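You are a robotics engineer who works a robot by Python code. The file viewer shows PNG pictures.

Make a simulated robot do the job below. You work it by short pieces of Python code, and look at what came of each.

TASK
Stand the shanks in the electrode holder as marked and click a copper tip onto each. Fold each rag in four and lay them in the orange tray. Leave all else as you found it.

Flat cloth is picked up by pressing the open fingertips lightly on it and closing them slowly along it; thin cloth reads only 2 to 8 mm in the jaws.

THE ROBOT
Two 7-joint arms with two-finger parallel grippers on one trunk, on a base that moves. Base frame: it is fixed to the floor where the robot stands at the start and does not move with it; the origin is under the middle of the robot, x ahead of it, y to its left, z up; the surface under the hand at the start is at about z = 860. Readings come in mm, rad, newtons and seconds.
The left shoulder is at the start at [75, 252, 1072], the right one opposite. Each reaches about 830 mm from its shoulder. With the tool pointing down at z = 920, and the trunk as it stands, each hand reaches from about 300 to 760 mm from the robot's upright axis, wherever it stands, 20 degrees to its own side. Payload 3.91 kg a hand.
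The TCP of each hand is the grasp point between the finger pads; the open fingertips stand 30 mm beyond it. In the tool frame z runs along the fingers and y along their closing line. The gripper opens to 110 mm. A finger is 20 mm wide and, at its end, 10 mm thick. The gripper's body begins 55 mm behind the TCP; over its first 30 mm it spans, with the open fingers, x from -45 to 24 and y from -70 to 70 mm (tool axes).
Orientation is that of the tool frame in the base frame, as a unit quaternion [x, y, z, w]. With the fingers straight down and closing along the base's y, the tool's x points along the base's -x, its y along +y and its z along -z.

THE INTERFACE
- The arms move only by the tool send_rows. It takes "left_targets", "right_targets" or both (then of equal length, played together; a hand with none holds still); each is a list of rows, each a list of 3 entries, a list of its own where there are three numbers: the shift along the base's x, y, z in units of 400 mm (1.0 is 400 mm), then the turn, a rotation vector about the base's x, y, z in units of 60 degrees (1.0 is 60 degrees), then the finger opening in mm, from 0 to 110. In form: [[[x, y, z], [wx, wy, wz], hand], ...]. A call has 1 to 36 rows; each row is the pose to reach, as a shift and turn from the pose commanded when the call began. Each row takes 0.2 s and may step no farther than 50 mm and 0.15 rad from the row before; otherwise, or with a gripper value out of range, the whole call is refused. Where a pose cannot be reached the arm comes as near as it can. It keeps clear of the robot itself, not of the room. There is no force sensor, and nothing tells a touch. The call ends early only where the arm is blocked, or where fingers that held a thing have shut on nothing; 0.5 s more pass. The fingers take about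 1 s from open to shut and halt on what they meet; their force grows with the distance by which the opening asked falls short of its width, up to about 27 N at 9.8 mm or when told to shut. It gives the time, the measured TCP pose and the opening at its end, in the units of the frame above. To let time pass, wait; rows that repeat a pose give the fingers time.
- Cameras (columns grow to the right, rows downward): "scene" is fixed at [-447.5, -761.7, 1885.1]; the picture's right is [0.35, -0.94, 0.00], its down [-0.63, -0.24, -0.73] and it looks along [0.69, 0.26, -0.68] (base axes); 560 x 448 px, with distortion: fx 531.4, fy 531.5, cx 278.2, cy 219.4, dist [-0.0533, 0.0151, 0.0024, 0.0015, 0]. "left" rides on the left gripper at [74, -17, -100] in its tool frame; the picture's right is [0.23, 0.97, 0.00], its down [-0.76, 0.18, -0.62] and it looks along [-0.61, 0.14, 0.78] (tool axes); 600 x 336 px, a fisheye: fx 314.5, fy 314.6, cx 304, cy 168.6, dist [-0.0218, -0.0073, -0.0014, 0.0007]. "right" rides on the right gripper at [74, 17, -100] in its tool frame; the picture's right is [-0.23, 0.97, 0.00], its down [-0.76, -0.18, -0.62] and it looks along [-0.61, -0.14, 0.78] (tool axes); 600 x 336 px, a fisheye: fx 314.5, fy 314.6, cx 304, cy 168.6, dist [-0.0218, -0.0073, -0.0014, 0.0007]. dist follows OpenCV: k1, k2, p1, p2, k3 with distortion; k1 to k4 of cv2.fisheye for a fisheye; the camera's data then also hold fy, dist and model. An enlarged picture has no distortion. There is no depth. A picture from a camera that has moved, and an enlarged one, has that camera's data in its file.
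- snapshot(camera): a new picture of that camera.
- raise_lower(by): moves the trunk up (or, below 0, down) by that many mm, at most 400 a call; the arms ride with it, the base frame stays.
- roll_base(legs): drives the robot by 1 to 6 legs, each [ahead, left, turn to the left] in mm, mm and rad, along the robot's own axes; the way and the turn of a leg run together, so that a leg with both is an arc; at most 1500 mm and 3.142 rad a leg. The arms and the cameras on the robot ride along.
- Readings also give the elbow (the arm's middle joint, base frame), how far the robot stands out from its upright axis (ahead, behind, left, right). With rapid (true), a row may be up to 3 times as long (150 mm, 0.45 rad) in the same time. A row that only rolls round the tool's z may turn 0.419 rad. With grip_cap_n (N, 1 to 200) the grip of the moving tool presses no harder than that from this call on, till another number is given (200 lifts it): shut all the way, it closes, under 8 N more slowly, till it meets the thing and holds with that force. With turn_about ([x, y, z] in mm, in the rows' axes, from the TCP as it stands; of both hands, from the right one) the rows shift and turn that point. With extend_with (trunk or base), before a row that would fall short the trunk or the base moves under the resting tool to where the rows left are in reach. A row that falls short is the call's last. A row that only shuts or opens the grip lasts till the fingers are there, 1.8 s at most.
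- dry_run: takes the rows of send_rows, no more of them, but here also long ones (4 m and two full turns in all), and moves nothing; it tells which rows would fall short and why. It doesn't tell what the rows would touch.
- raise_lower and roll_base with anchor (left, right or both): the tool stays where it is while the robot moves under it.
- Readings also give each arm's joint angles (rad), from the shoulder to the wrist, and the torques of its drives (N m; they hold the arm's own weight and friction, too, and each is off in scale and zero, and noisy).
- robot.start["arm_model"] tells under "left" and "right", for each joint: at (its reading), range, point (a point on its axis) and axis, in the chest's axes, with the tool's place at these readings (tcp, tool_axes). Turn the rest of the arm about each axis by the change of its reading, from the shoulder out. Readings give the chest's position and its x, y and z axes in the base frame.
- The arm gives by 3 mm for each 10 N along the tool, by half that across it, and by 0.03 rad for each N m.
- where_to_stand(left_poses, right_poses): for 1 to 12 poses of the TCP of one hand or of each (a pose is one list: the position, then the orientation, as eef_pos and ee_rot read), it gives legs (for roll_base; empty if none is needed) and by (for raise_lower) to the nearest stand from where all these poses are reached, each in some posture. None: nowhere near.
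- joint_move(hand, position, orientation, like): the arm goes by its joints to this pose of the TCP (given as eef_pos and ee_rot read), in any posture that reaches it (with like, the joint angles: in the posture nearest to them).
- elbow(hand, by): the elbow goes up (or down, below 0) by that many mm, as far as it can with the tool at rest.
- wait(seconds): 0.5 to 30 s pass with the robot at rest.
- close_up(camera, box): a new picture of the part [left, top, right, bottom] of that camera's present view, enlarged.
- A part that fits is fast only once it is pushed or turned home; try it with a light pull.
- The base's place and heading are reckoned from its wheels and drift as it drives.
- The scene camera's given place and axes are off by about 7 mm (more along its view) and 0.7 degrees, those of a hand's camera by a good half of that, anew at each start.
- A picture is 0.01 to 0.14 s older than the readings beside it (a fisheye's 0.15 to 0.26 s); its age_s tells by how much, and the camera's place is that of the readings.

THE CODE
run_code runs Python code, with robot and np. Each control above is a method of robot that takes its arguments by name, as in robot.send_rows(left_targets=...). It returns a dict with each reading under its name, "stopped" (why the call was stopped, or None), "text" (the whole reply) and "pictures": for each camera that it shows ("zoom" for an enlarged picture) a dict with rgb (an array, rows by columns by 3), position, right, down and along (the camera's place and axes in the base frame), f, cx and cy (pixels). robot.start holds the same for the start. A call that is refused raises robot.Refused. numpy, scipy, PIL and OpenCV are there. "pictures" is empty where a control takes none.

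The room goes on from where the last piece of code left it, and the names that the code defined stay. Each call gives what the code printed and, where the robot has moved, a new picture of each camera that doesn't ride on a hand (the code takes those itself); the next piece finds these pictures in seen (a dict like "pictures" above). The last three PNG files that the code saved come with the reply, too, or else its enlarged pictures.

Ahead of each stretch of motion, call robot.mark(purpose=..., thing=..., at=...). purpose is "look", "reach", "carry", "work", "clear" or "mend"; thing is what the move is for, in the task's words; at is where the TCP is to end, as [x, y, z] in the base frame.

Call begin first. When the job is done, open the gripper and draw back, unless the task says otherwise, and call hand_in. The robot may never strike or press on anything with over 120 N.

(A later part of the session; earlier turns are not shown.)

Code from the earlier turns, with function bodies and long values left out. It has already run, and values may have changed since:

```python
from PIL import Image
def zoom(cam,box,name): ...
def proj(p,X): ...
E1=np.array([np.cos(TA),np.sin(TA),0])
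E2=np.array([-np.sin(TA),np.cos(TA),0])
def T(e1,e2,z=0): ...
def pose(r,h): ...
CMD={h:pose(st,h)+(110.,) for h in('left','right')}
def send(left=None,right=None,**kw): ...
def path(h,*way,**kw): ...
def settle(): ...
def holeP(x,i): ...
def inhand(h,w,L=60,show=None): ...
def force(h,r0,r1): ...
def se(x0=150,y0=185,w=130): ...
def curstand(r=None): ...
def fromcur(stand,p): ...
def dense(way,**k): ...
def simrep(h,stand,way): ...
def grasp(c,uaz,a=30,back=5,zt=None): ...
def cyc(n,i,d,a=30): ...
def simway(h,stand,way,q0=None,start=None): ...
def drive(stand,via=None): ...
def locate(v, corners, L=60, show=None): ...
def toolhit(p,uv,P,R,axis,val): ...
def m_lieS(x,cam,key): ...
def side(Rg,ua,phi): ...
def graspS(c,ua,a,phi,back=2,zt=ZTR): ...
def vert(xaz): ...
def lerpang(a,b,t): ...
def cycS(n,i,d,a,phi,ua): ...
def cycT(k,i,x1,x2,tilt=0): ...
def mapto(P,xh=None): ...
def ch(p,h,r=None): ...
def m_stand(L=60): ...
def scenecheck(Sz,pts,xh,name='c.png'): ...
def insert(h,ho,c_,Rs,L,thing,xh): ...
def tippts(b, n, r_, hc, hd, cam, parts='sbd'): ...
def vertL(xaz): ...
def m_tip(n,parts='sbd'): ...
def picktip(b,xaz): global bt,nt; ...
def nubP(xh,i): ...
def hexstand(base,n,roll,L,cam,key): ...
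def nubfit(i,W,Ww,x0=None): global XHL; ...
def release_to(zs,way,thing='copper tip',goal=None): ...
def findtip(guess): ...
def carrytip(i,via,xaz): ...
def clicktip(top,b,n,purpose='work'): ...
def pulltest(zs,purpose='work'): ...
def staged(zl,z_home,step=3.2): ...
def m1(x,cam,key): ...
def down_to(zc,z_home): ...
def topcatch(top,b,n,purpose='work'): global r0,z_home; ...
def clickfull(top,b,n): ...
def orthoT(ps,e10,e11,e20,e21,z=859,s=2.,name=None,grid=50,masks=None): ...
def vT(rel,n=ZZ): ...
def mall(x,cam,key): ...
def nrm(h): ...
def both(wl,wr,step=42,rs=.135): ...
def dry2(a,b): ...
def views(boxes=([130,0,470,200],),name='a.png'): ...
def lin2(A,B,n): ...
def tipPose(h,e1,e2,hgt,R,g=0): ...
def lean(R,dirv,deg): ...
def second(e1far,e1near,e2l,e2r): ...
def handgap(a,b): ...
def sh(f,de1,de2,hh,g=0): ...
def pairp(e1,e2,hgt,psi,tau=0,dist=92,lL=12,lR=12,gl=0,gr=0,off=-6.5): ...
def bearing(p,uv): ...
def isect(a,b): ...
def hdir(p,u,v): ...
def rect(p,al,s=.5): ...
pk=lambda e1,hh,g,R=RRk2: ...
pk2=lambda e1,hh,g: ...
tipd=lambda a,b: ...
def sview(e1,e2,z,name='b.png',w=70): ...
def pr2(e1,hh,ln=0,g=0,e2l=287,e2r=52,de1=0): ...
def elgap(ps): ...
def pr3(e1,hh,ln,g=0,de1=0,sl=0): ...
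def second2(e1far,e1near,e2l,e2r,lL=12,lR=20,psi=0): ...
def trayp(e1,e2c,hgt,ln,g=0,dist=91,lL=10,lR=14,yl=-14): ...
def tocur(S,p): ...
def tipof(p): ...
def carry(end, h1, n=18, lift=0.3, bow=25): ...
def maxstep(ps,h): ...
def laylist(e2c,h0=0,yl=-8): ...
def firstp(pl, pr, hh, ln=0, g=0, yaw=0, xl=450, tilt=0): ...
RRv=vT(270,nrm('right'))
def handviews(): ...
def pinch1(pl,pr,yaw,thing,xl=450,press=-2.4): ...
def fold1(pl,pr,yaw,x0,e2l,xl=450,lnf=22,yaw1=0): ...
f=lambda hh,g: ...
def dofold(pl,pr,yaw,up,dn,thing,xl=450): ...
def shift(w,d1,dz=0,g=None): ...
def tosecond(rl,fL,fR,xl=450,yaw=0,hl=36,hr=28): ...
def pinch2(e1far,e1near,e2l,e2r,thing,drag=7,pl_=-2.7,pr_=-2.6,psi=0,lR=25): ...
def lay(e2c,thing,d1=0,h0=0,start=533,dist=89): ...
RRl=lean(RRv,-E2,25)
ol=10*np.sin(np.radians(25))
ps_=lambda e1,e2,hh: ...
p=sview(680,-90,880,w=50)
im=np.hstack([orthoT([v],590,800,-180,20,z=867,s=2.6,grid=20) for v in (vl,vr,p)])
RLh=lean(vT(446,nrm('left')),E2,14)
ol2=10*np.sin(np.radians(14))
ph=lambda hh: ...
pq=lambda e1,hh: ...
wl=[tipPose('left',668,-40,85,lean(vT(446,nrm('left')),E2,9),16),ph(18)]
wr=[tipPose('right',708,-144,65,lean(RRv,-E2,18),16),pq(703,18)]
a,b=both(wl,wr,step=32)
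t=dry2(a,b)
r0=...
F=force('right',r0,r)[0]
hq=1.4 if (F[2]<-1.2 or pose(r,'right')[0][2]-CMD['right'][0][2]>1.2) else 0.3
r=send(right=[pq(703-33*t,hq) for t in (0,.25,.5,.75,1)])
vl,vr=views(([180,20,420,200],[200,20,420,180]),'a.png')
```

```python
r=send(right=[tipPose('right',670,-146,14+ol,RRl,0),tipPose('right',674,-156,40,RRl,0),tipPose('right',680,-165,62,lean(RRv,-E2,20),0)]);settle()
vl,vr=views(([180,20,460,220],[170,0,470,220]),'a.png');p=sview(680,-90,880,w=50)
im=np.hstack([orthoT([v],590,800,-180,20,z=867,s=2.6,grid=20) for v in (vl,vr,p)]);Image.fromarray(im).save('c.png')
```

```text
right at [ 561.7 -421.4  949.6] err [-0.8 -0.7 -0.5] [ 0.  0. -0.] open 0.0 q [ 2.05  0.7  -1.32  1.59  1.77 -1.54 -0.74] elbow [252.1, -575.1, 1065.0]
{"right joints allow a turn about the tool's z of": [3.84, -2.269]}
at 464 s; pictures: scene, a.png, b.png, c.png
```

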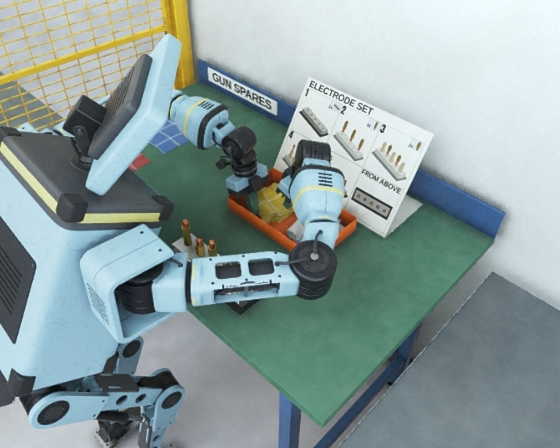

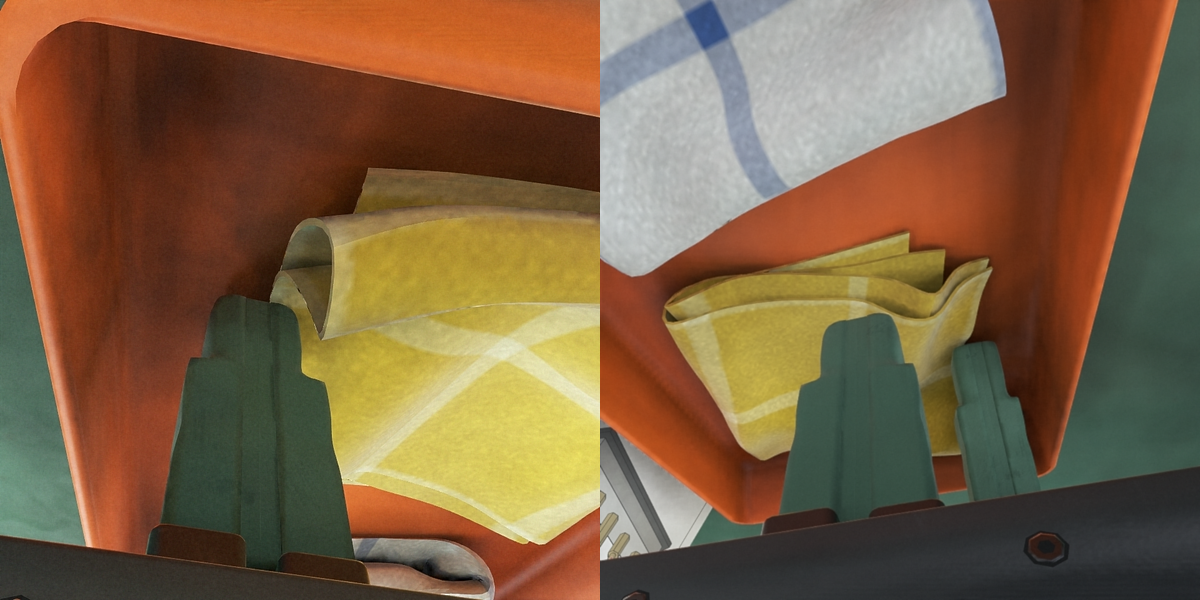

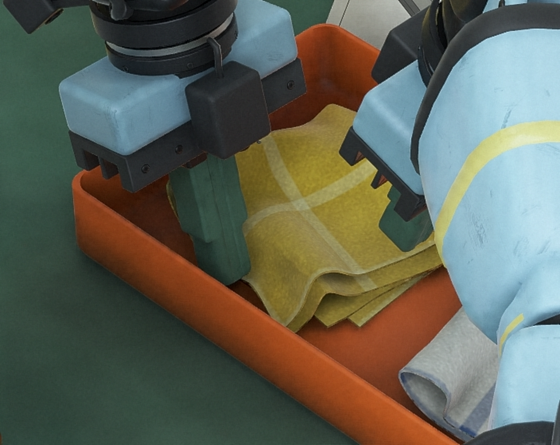

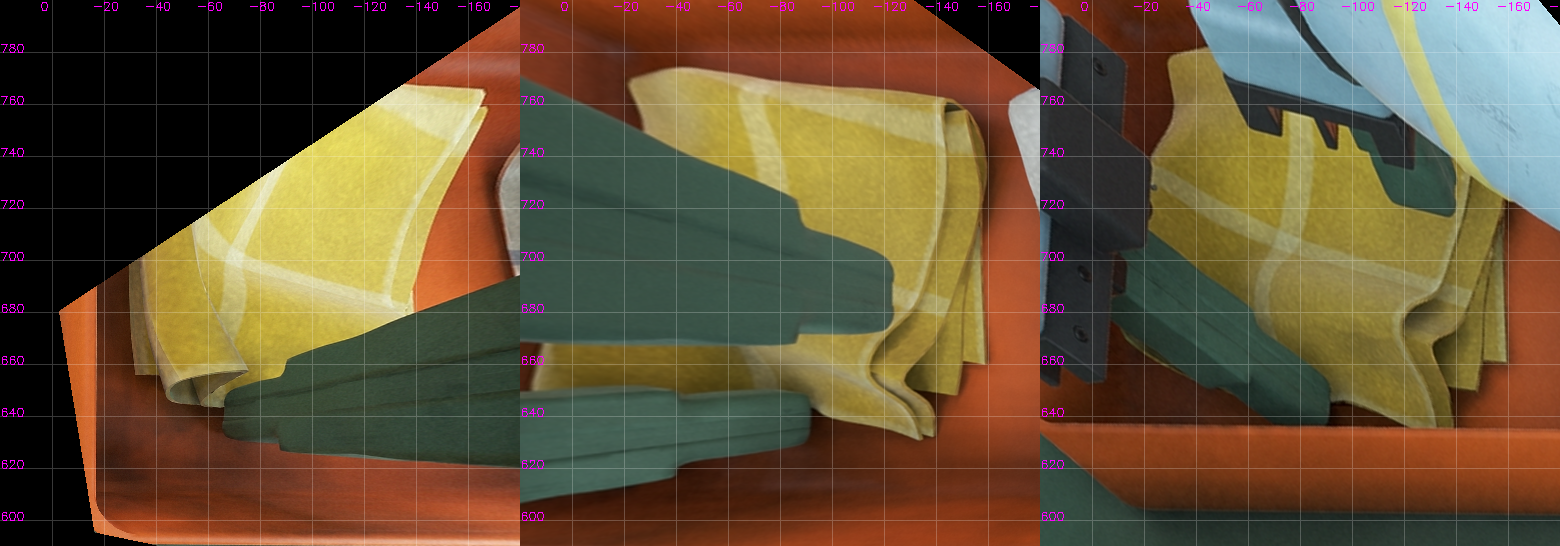

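```python
wl=[ph(30),tipPose('left',660,-55,85,lean(vT(446,nrm('left')),E2,8),24),tipPose('left',690,0,115,vT(447,nrm('left')),46)]
wr=[tipPose('right',700,-175,112,lean(RRv,-E2,3),46)]
a,b=both(wl,wr,step=32);print(handgap(a,b))
robot.mark(purpose='clear',thing='yellow rag',at=[float(x) for x in a[-1][0]])
r=send(left=a,right=b);settle()
vl,vr=views(([180,20,470,220],[170,0,470,220]),'a.png');p=sview(680,-90,880,w=50)
im=np.hstack([orthoT([v],590,800,-180,20,z=867,s=2.6,grid=20) for v in (vl,vr,p)]);Image.fromarray(im).save('c.png')
```

```text
[58, 53, 53, 62, 78, 86]
left at [ 637.3 -264.  1003.5] err [-1.1 -1.3  0.5] [0. 0. 0.] open 46.4 q [ 2.49  0.12 -1.78  1.26 -1.16  1.55  2.68] elbow [605.0, 40.0, 1193.0]
right at [ 580.6 -429.5 1001.4] err [ 0.1  0.  -0.5] [-0.  0. -0.] open 46.1 q [ 2.24  0.53 -1.41  1.44  1.68 -1.77 -0.72] elbow [297.0, -543.0, 1118.9]
{"left joints allow a turn about the tool's z of": [5.585, -0.349], "right joints allow a turn about the tool's z of": [3.665, -2.269]}
at 466 s; pictures: scene, a.png, b.png, c.png
```

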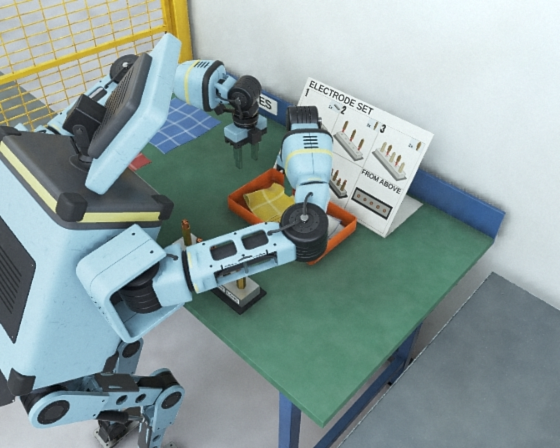

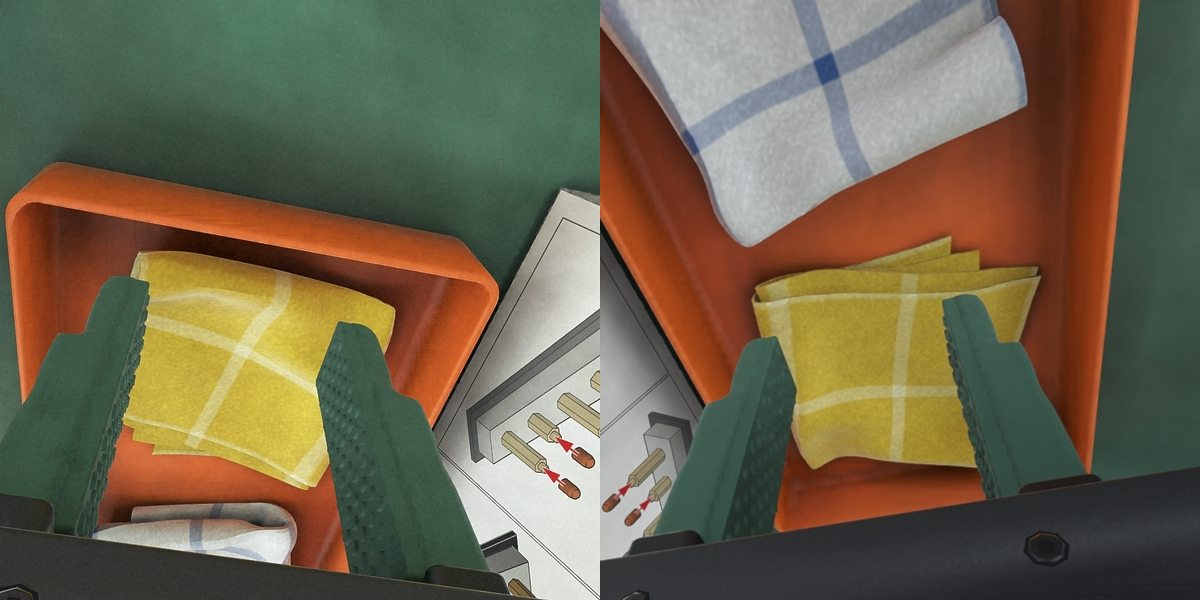

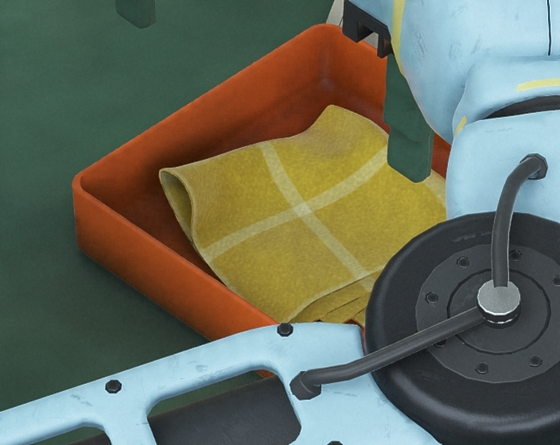

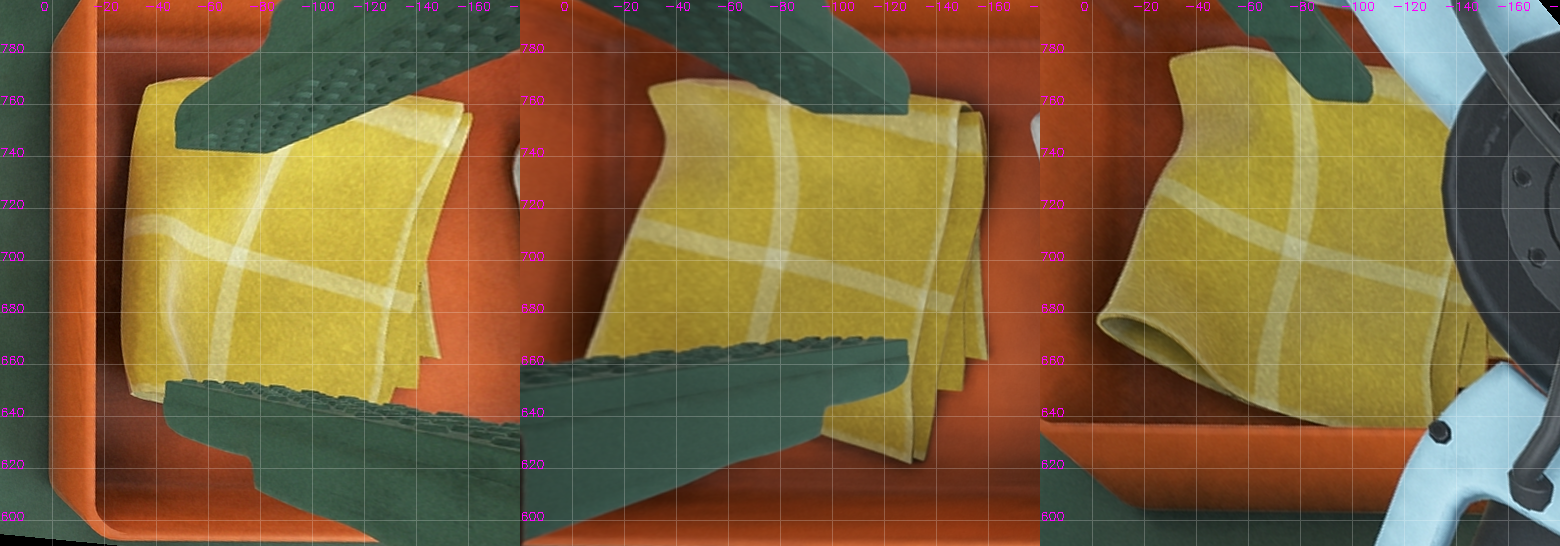

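```python
def ky(e1,e2,hh,g,yaw=-16,ln=10):
    u=np.cos(np.radians(yaw))*E1+np.sin(np.radians(yaw))*E2
    return tipPose('right',e1,e2,hh+10*np.sin(np.radians(ln)),lean(vT(180+yaw,nrm('right')),-u,ln),g)
wl=[tipPose('left',725,95,115,vT(447,nrm('left')),46)]
wr=[tipPose('right',668,-145,100,lean(vT(220,nrm('right')),-E1,4),42),ky(646,-110,70,40,-5,9),ky(643,-105,22,40)]
a,b=both(wl,wr,step=30,rs=.14);t=dry2(a,b);print(len(a),min(handgap(a,b)),min(elgap(b)),t)
if t.startswith('every') and min(handgap(a,b))>25:
    robot.mark(purpose='mend',thing='yellow rag',at=[float(x) for x in ky(643,-105,3,0)[0]])
    r0=send(left=a,right=b);settle()
    vr=ch(zoom('right',[170,0,450,220],'a.png'),'right');p=sview(680,-90,880,w=50)
    orthoT([vr],590,750,-180,-20,z=864,s=3.6,grid=10,name='c.png')
```

```text
15 83 97 every row is in reach
left at [ 706.3 -189.  1003.4] err [-0.6 -0.8  0.4] [0.01 0.   0.  ] open 46.4 q [ 2.5   0.33 -1.83  1.32 -1.18  1.56  2.53] elbow [627.0, 105.9, 1190.1]
right at [ 550.1 -339.   912.5] err [-0.8 -0.6 -0.7] [-0. -0. -0.] open 40.0 q [ 2.18  0.5  -1.57  1.85  1.46 -1.58  1.56] elbow [308.0, -537.1, 1094.1]
{"left joints allow a turn about the tool's z of": [5.585, -0.524], "right joints allow a turn about the tool's z of": [1.396, -4.538]}
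at 470 s; pictures: scene, a.png, b.png, c.png
```

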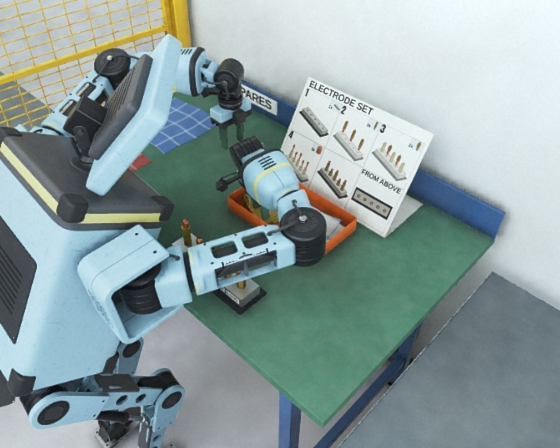

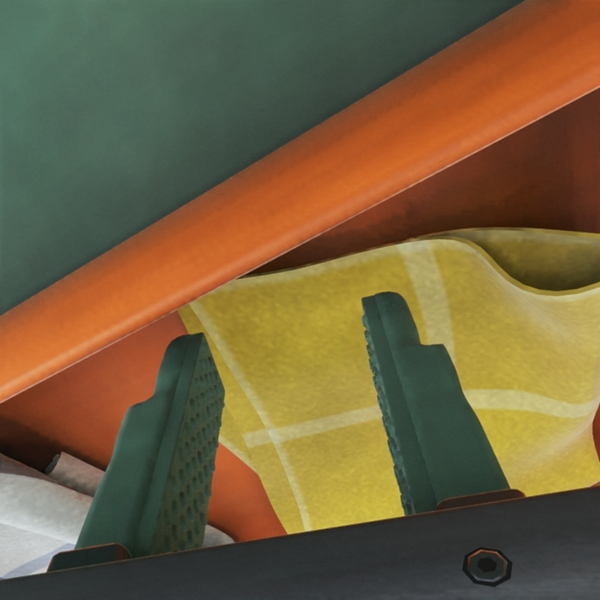

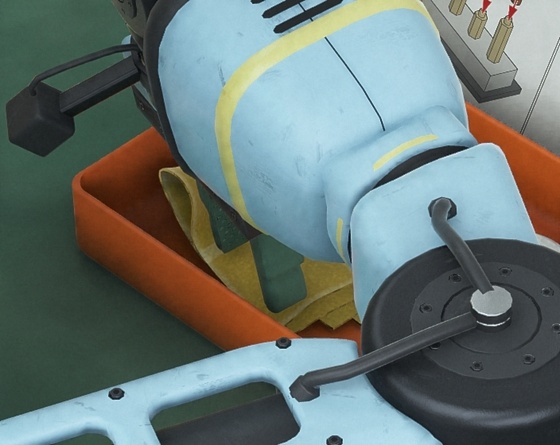

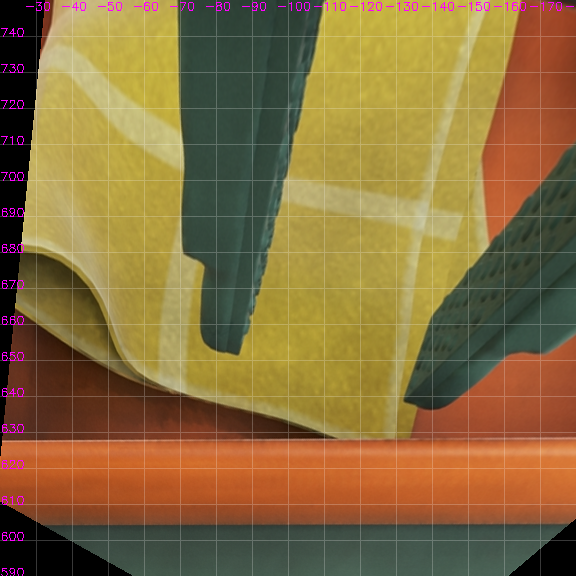

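```python
ps=[ky(645,-103,9,40),ky(645,-103,.3,40)]+[ky(645,-103,.3,g) for g in (40,35,30,25,20,14,0)]
r=send(right=ps);print(force('right',r0,r)[0])
if r['right_opening']>1:
    r=send(right=[ky(645,-103,6,0),ky(648,-105,18,0,-15),ky(659,-111,24,0,-11),ky(670,-117,20,0,-7),ky(677,-121,12,0,-4)]);settle()
vr=ch(zoom('right',[170,0,450,220],'a.png'),'right');p=sview(680,-90,880,w=50)
orthoT([vr],610,770,-190,-30,z=864,s=3.6,grid=10,name='c.png');
```

```text
right at [ 554.  -337.8  895.8] err [ 0.5 -0.5  4.3] [ 0.01 -0.01  0.  ] open 5.0 q [ 2.15  0.49 -1.58  1.84  1.42 -1.56  1.55] elbow [310.0, -536.1, 1082.9]
{"right joints allow a turn about the tool's z of": [1.396, -4.538]}
[ -0.33  -0.12 -10.44]
right at [ 575.4 -368.9  902.7] err [-0.2 -1.8 -0.5] [-0. -0.  0.] open 2.5 q [ 2.14  0.52 -1.56  1.74  1.44 -1.53  1.22] elbow [302.2, -543.2, 1083.0]
{"right joints allow a turn about the tool's z of": [1.745, -4.189]}
at 480 s; pictures: scene, a.png, b.png, c.png
```

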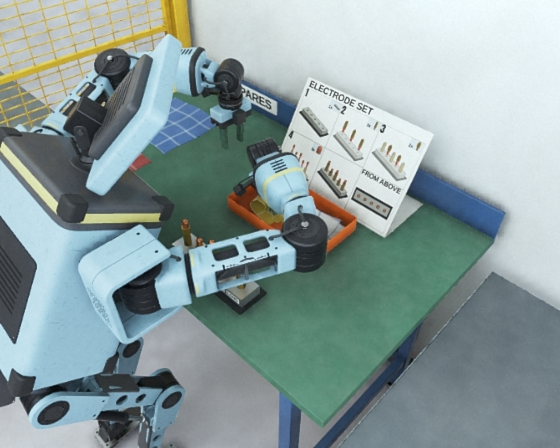

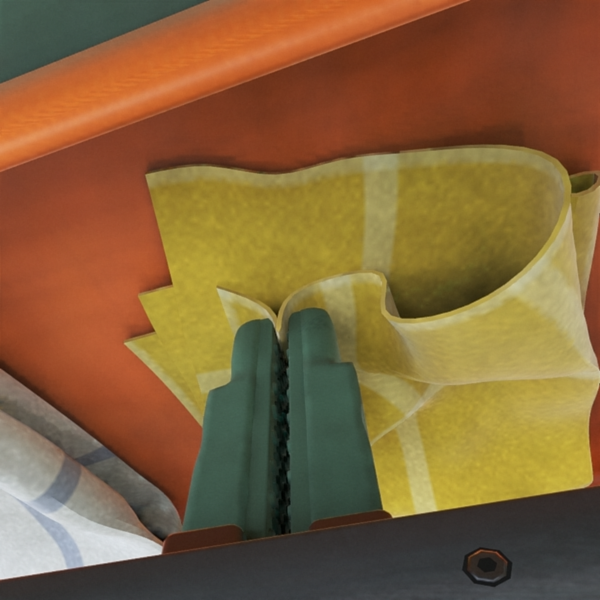

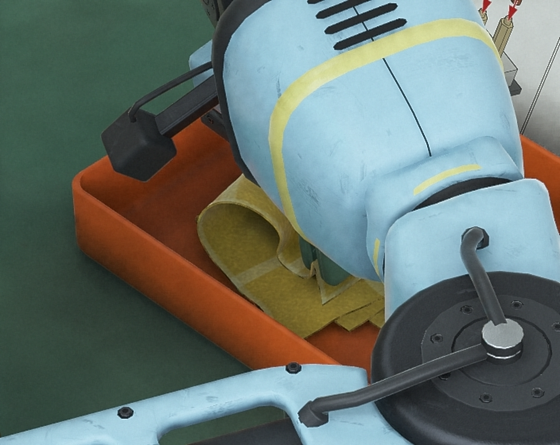

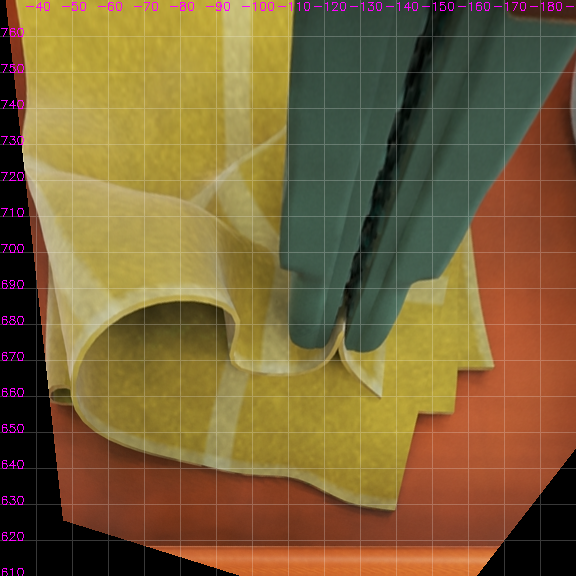

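```python
ps=[ky(673,-120,6.5,0,-5)]+[ky(673,-120,6,g,-5) for g in (14,24,33,42)]+[ky(672,-120,18,42,-6),ky(658,-114,24,42,-10,13),ky(647,-110,14,42,-13,14)]
r=send(right=ps);settle()
vr=ch(zoom('right',[170,0,450,220],'a.png'),'right');p=sview(680,-90,880,w=50)
orthoT([vr],610,770,-190,-30,z=863,s=3.6,grid=10,name='c.png');
```

```text
right at [ 551.3 -344.5  904.5] err [ 0.5 -0.9 -1. ] [-0.   -0.01 -0.  ] open 41.8 q [ 2.16  0.52 -1.58  1.9   1.37 -1.56  1.53] elbow [301.9, -542.1, 1088.0]
{"right joints allow a turn about the tool's z of": [1.571, -4.538]}
at 487 s; pictures: scene, a.png, b.png, c.png
```

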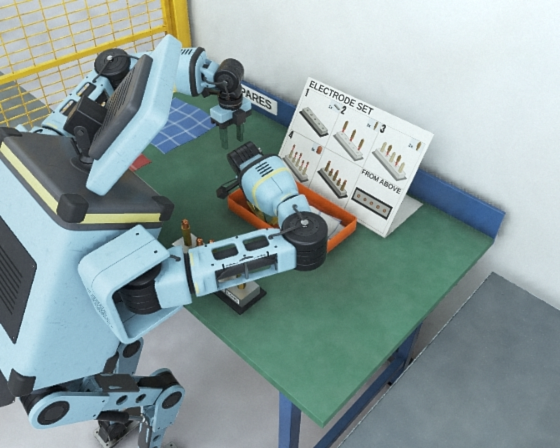

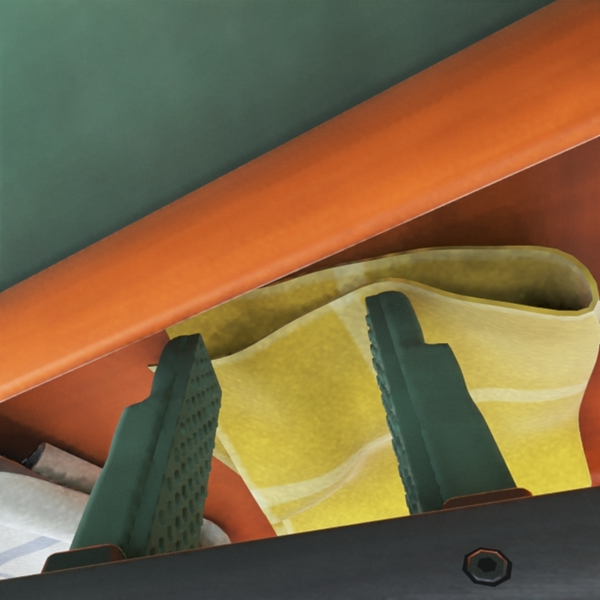

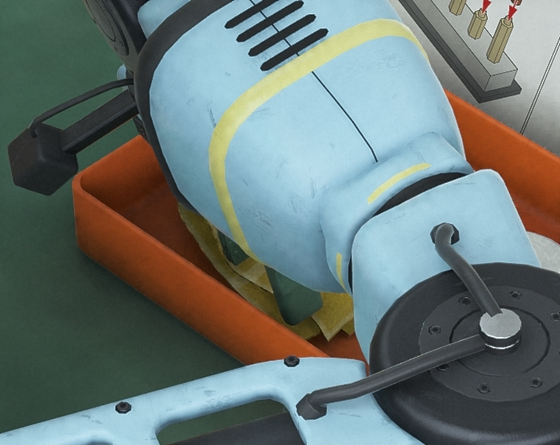

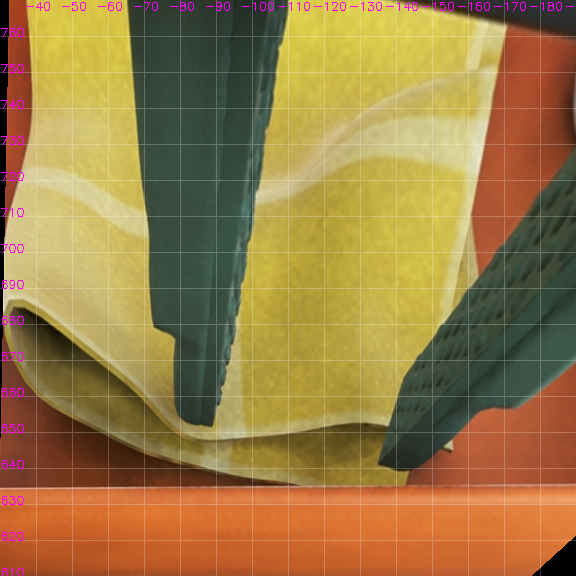

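```python
kq=lambda hh,g: ky(647.5,-111,hh,g,-13,16)
r=send(right=[kq(6,42),kq(-.3,42)]+[kq(-.3,g) for g in (42,37,32,27,21,14,0)]);print(force('right',r0,r)[0])
if r['right_opening']>1:
    r=send(right=[kq(6,0),ky(652,-112,22,0,-12,13),ky(664,-116,42,0,-10,8)]);settle()
vr=ch(zoom('right',[170,0,450,220],'a.png'),'right');p=sview(680,-90,880,w=50)
```

```text
right at [ 550.3 -344.3  895.9] err [ 0.2 -0.2  4.7] [ 0.   -0.01 -0.  ] open 3.6 q [ 2.16  0.53 -1.6   1.93  1.32 -1.54  1.56] elbow [301.0, -544.1, 1085.1]
{"right joints allow a turn about the tool's z of": [1.571, -4.538]}
[ -0.36  -0.15 -11.1 ]
right at [ 567.1 -358.3  932.2] err [ 0.4 -0.7 -0.8] [ 0.  0. -0.] open 3.6 q [ 2.2   0.5  -1.53  1.74  1.52 -1.61  1.34] elbow [307.0, -538.0, 1098.0]
{"right joints allow a turn about the tool's z of": [1.571, -4.189]}
at 494 s; pictures: scene, a.png, b.png
```

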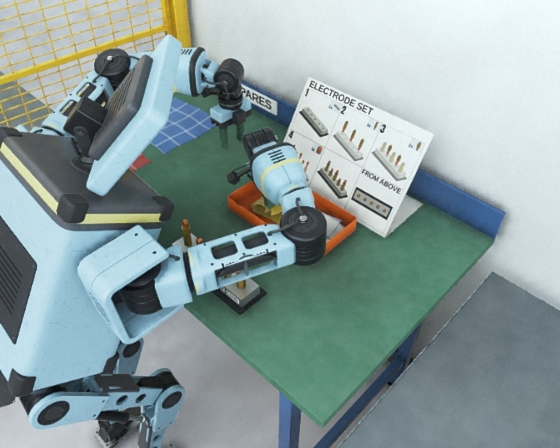

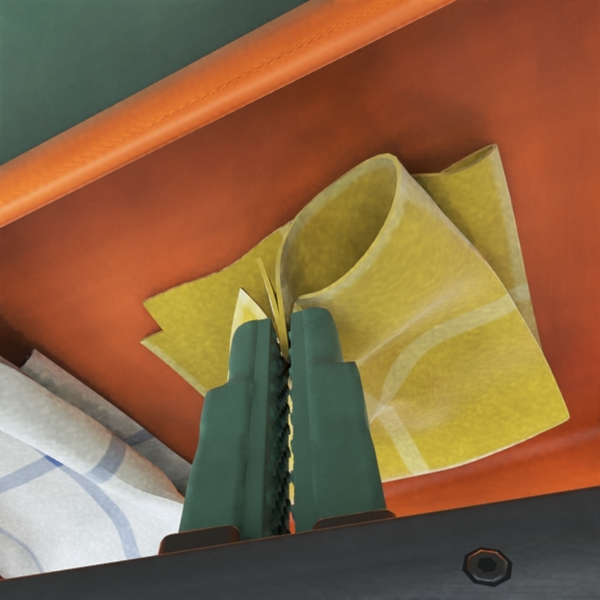

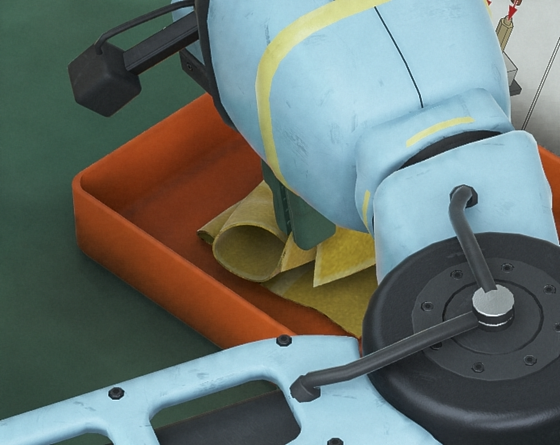

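```python
ps=path('right',ky(700,-116,78,0,-7,5),ky(745,-114,98,0,-4,3),ky(782,-112,97,0,-3,3),step=20)
r=send(right=ps);settle()
vr=ch(zoom('right',[150,0,450,220],'a.png'),'right');p=sview(700,-90,900,w=50)
vl=ch(zoom('left',[230,20,470,220],'c.png'),'left')
```

```text
right at [ 679.1 -400.6  986.5] err [-0.3 -0.3 -0.9] [ 0.  0. -0.] open 3.6 q [ 2.26  0.19 -1.49  0.94  1.59 -1.7   0.74] elbow [373.9, -457.9, 1123.8]
{"right joints allow a turn about the tool's z of": [2.269, -3.665]}
at 498 s; pictures: scene, a.png, b.png, c.png
```

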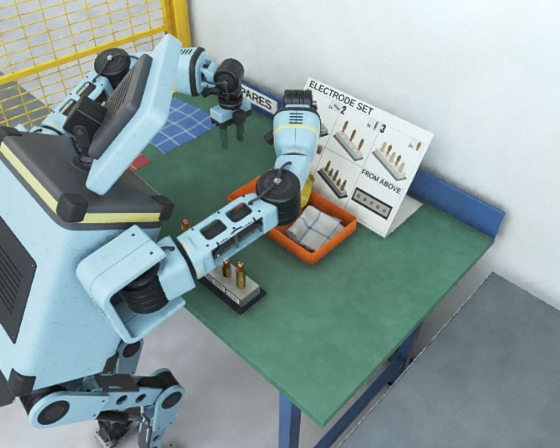

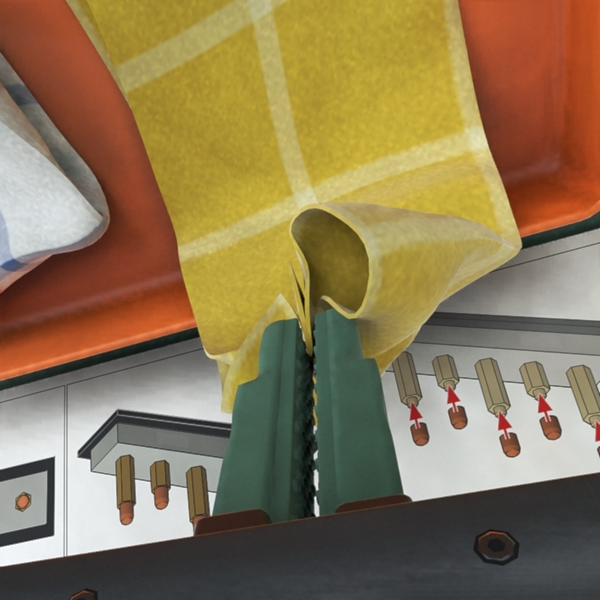

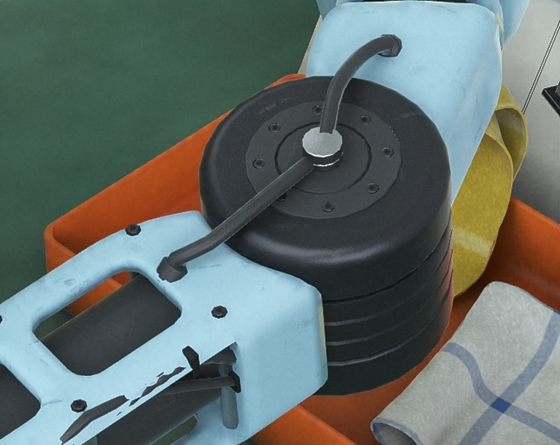

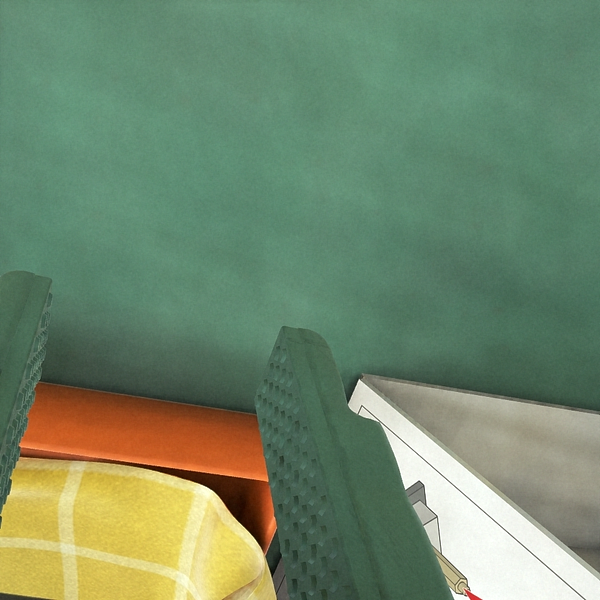

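```python
ps=path('right',ky(760,-113,82,0,-3,4),ky(728,-115,62,0,-3,8),ky(700,-117,38,0,-4,12),ky(686,-118,24,0,-4,14),step=16)
r=send(right=ps);settle()
vr=ch(zoom('right',[150,0,450,220],'a.png'),'right');p=sview(680,-90,880,w=50)
orthoT([vr],610,770,-190,-30,z=863,s=3.6,grid=10,name='c.png');
```

```text
right at [ 583.  -367.5  915.2] err [-0.3 -0.7 -0.3] [-0. -0. -0.] open 3.6 q [ 2.18  0.52 -1.58  1.76  1.4  -1.51  1.25] elbow [303.0, -541.1, 1093.8]
{"right joints allow a turn about the tool's z of": [1.745, -4.189]}
at 501 s; pictures: scene, a.png, b.png, c.png
```

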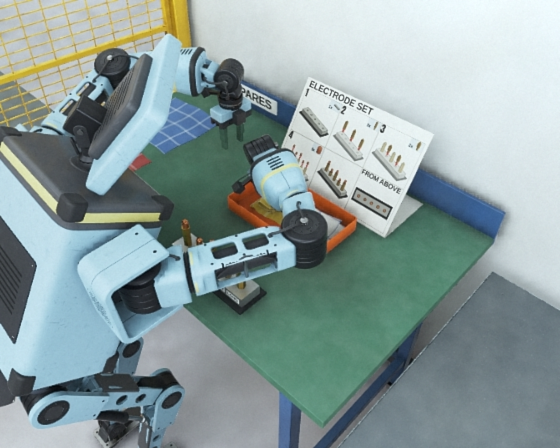

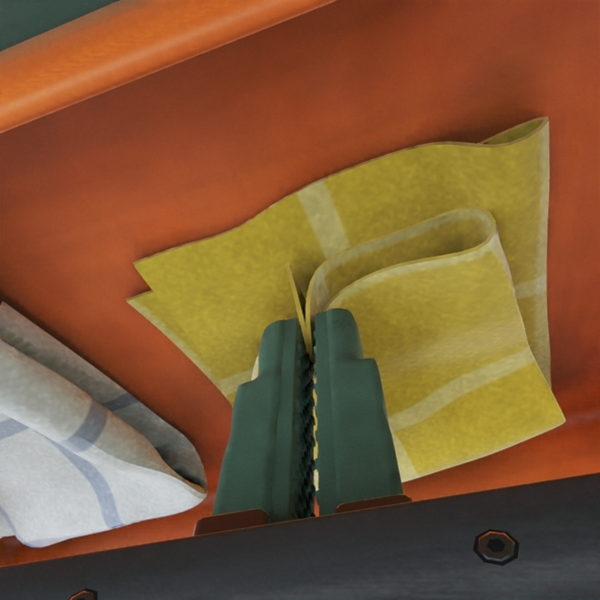

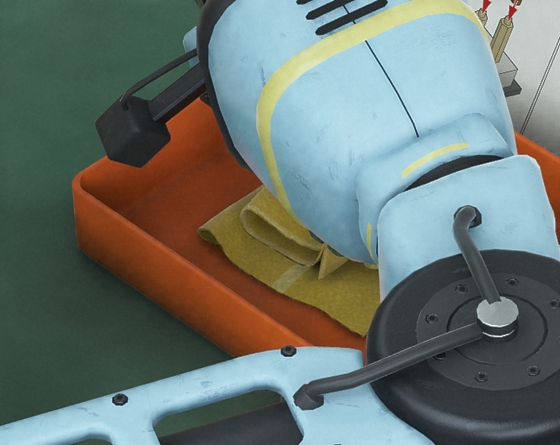

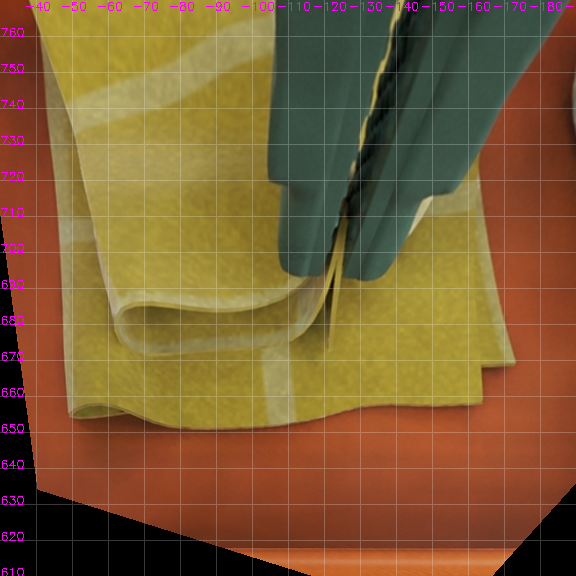

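```python
kr=lambda hh,g: ky(668,-126,hh,g,-3,14)
ps=[ky(676,-122,15,0,-3,14),kr(7,0)]+[kr(6.3,g) for g in (14,24,33,43)]+[kr(22,43),ky(674,-130,62,44,0,11),ky(688,-140,100,46,14,6)]
r=send(right=ps);settle()
vr=ch(zoom('right',[150,0,450,220],'a.png'),'right');p=sview(680,-90,880,w=50)
orthoT([vr],610,800,-200,-10,z=865,s=3.2,grid=10,name='c.png');
```

```text
Traceback (most recent call last):
  File "code204", line 4, in <module>
    r=send(right=ps);settle()
  File "code17", line 8, in send
    r=getattr(robot,'send_rows')(**args,**kw); CUR['r']=r
Refused: row 9 steps farther than a row can; nothing moved
at 501 s; pictures: scene
```

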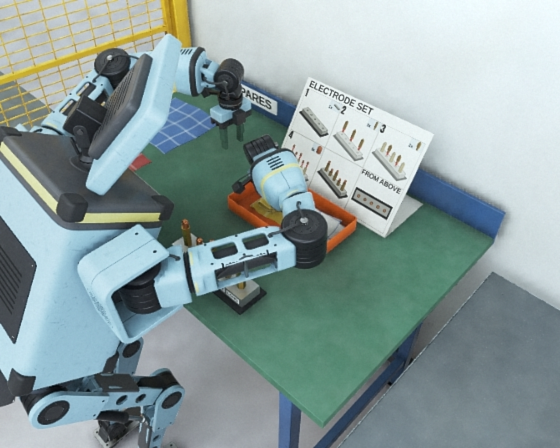

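```python
ps=[ky(676,-122,15,0,-3,14),kr(7,0)]+[kr(6.3,g) for g in (14,24,33,43)]+[kr(22,43),ky(672,-129,52,44,0,12),ky(679,-133,78,46,7,9),ky(687,-138,100,46,14,6)]
r=send(right=ps);settle()
vr=ch(zoom('right',[150,0,450,220],'a.png'),'right');p=sview(680,-90,880,w=50)
orthoT([vr],610,800,-200,-10,z=865,s=3.2,grid=10,name='c.png');
```

```text
right at [ 579.3 -388.9  990.7] err [-0.7 -0.5 -0.1] [ 0.01 -0.    0.  ] open 45.7 q [ 2.28  0.52 -1.48  1.6   1.65 -1.66  0.76] elbow [297.9, -541.0, 1126.1]
{"right joints allow a turn about the tool's z of": [2.269, -3.665]}
at 504 s; pictures: scene, a.png, b.png, c.png
```

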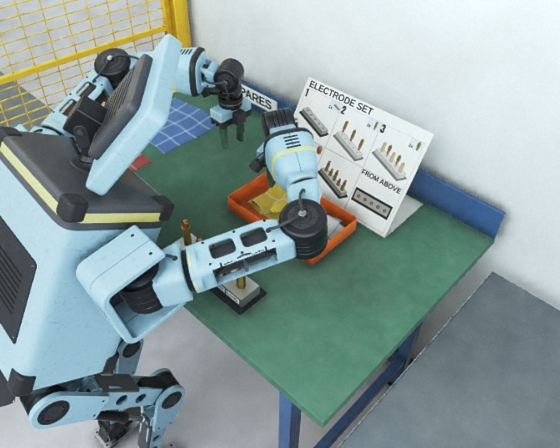

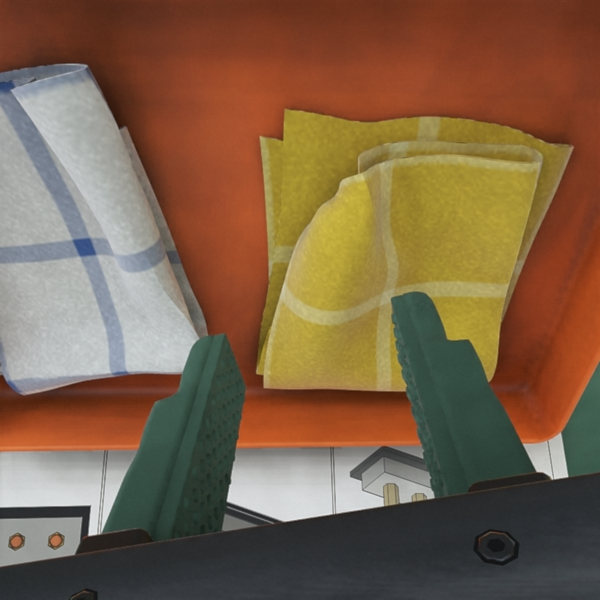

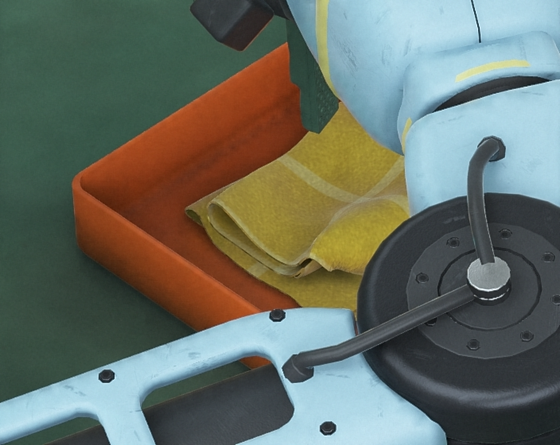

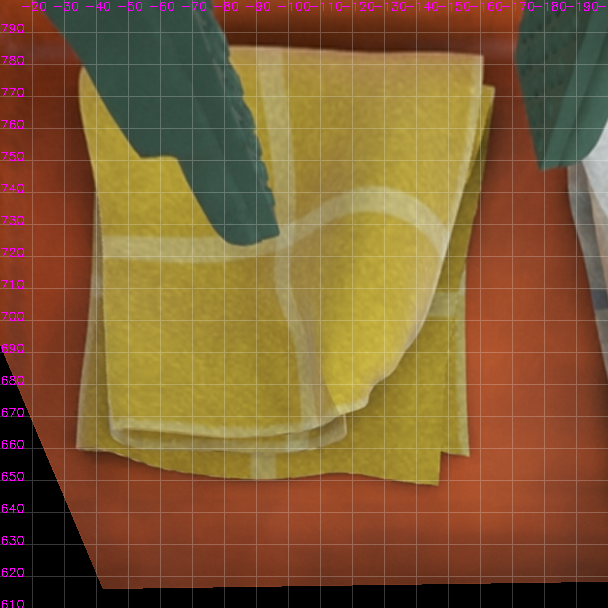

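```python
v0=ch(robot.snapshot(camera='right')['pictures']['right'],'right');u=proj(v0,T(680,-120,872));print(u)
vr=ch(zoom('right',[int(u[0]-38),int(u[1]-38),int(u[0]+38),int(u[1]+38)],'a.png'),'right');p=sview(675,-110,870,w=24)
```

```text
[328.56  40.42]
at 504 s; pictures: a.png, b.png
```

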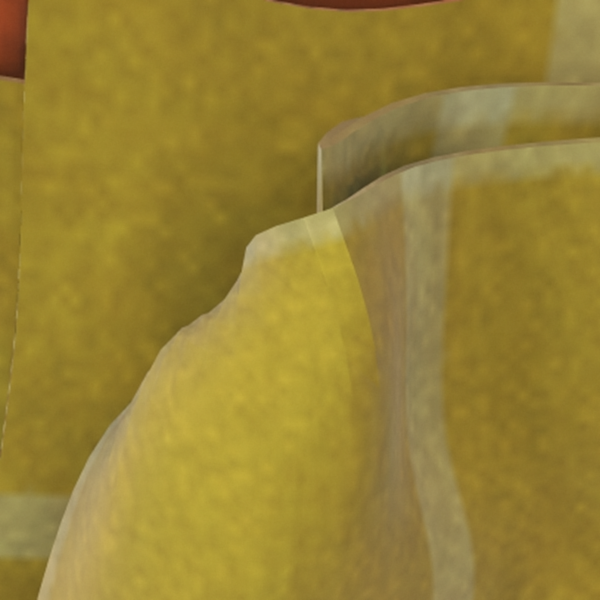

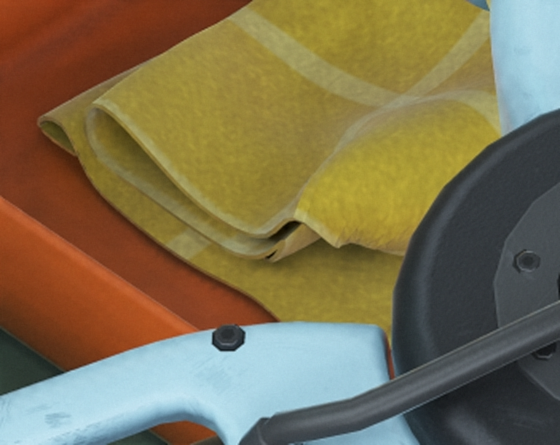

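```python
kz=lambda e2,hh,g: ky(681,e2,hh,g,0,0)
ps=path('right',ky(684,-105,62,38,5,3),kz(-79,22,36),step=28)+[kz(-79,11,36),kz(-79,4.2,36),kz(-79,4.2,36)]+[kz(-79+(36-g)/2,4.2,g) for g in (31,26,21,14)]+[kz(-62,4.2,0)]
print(min(handgap([CMD['left']]*len(ps),ps)))
robot.mark(purpose='mend',thing='yellow rag',at=[float(x) for x in ps[-1][0]])
r=send(right=ps);print(force('right',r0,r)[0])
if r['right_opening']>1:
    r=send(right=[kz(-62,12,0),ky(686,-70,32,0,0,0),ky(694,-82,54,0,0,0)]);settle()
vr=ch(zoom('right',[170,0,430,200],'a.png'),'right');p=sview(680,-100,880,w=36)
```

```text
70
right at [ 606.2 -317.9  896.6] err [-0.3 -1.6  2.5] [-0. -0. -0.] open 0.0 q [ 2.14  0.31 -1.57  1.47  1.59 -1.59  1.09] elbow [353.0, -492.0, 1082.9]
{"right joints allow a turn about the tool's z of": [1.92, -4.014]}
[-0.25  0.83 -4.48]
at 507 s; pictures: scene, a.png, b.png
```

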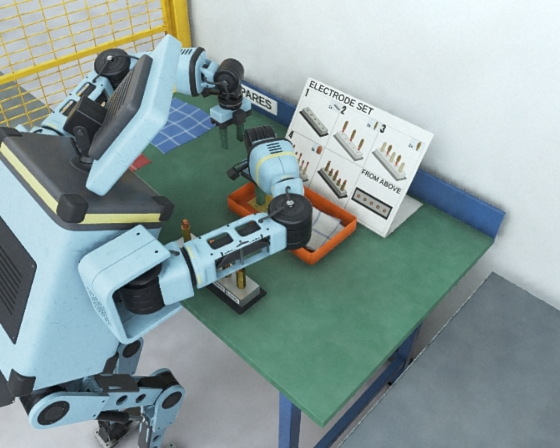

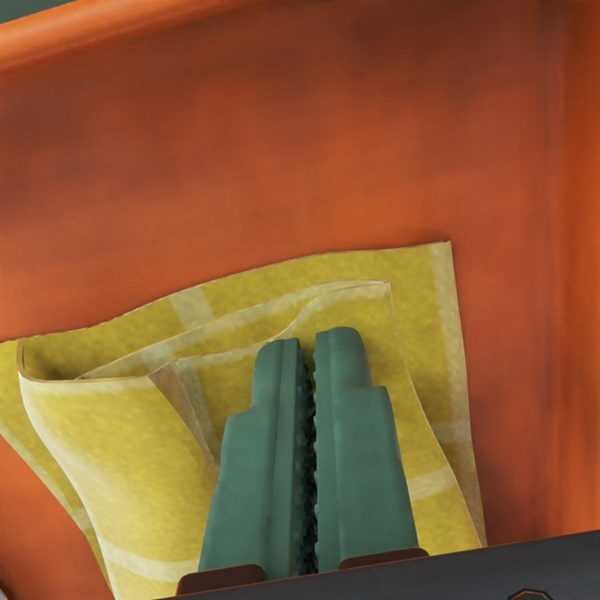

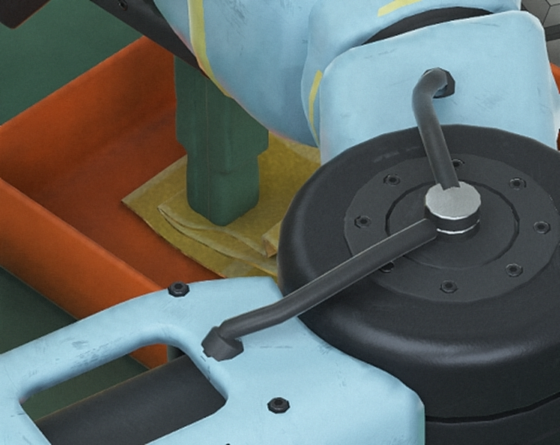

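```python
r=send(right=[kz(-62,14,0),ky(683,-72,42,20,2,1),ky(686,-92,72,36,8,2),ky(688,-115,100,46,15,3)]);settle()
vr=ch(zoom('right',[150,0,450,220],'a.png'),'right');p=sview(680,-90,880,w=50)
orthoT([vr],610,800,-200,-10,z=865,s=3.2,grid=10,name='c.png');
```

```text
right at [ 591.4 -368.5  989.9] err [ 0.2 -0.7 -0.5] [-0. -0. -0.] open 45.7 q [ 2.29  0.44 -1.5   1.52  1.68 -1.69  0.75] elbow [320.0, -521.9, 1129.1]
{"right joints allow a turn about the tool's z of": [2.269, -3.665]}
at 509 s; pictures: scene, a.png, b.png, c.png
```

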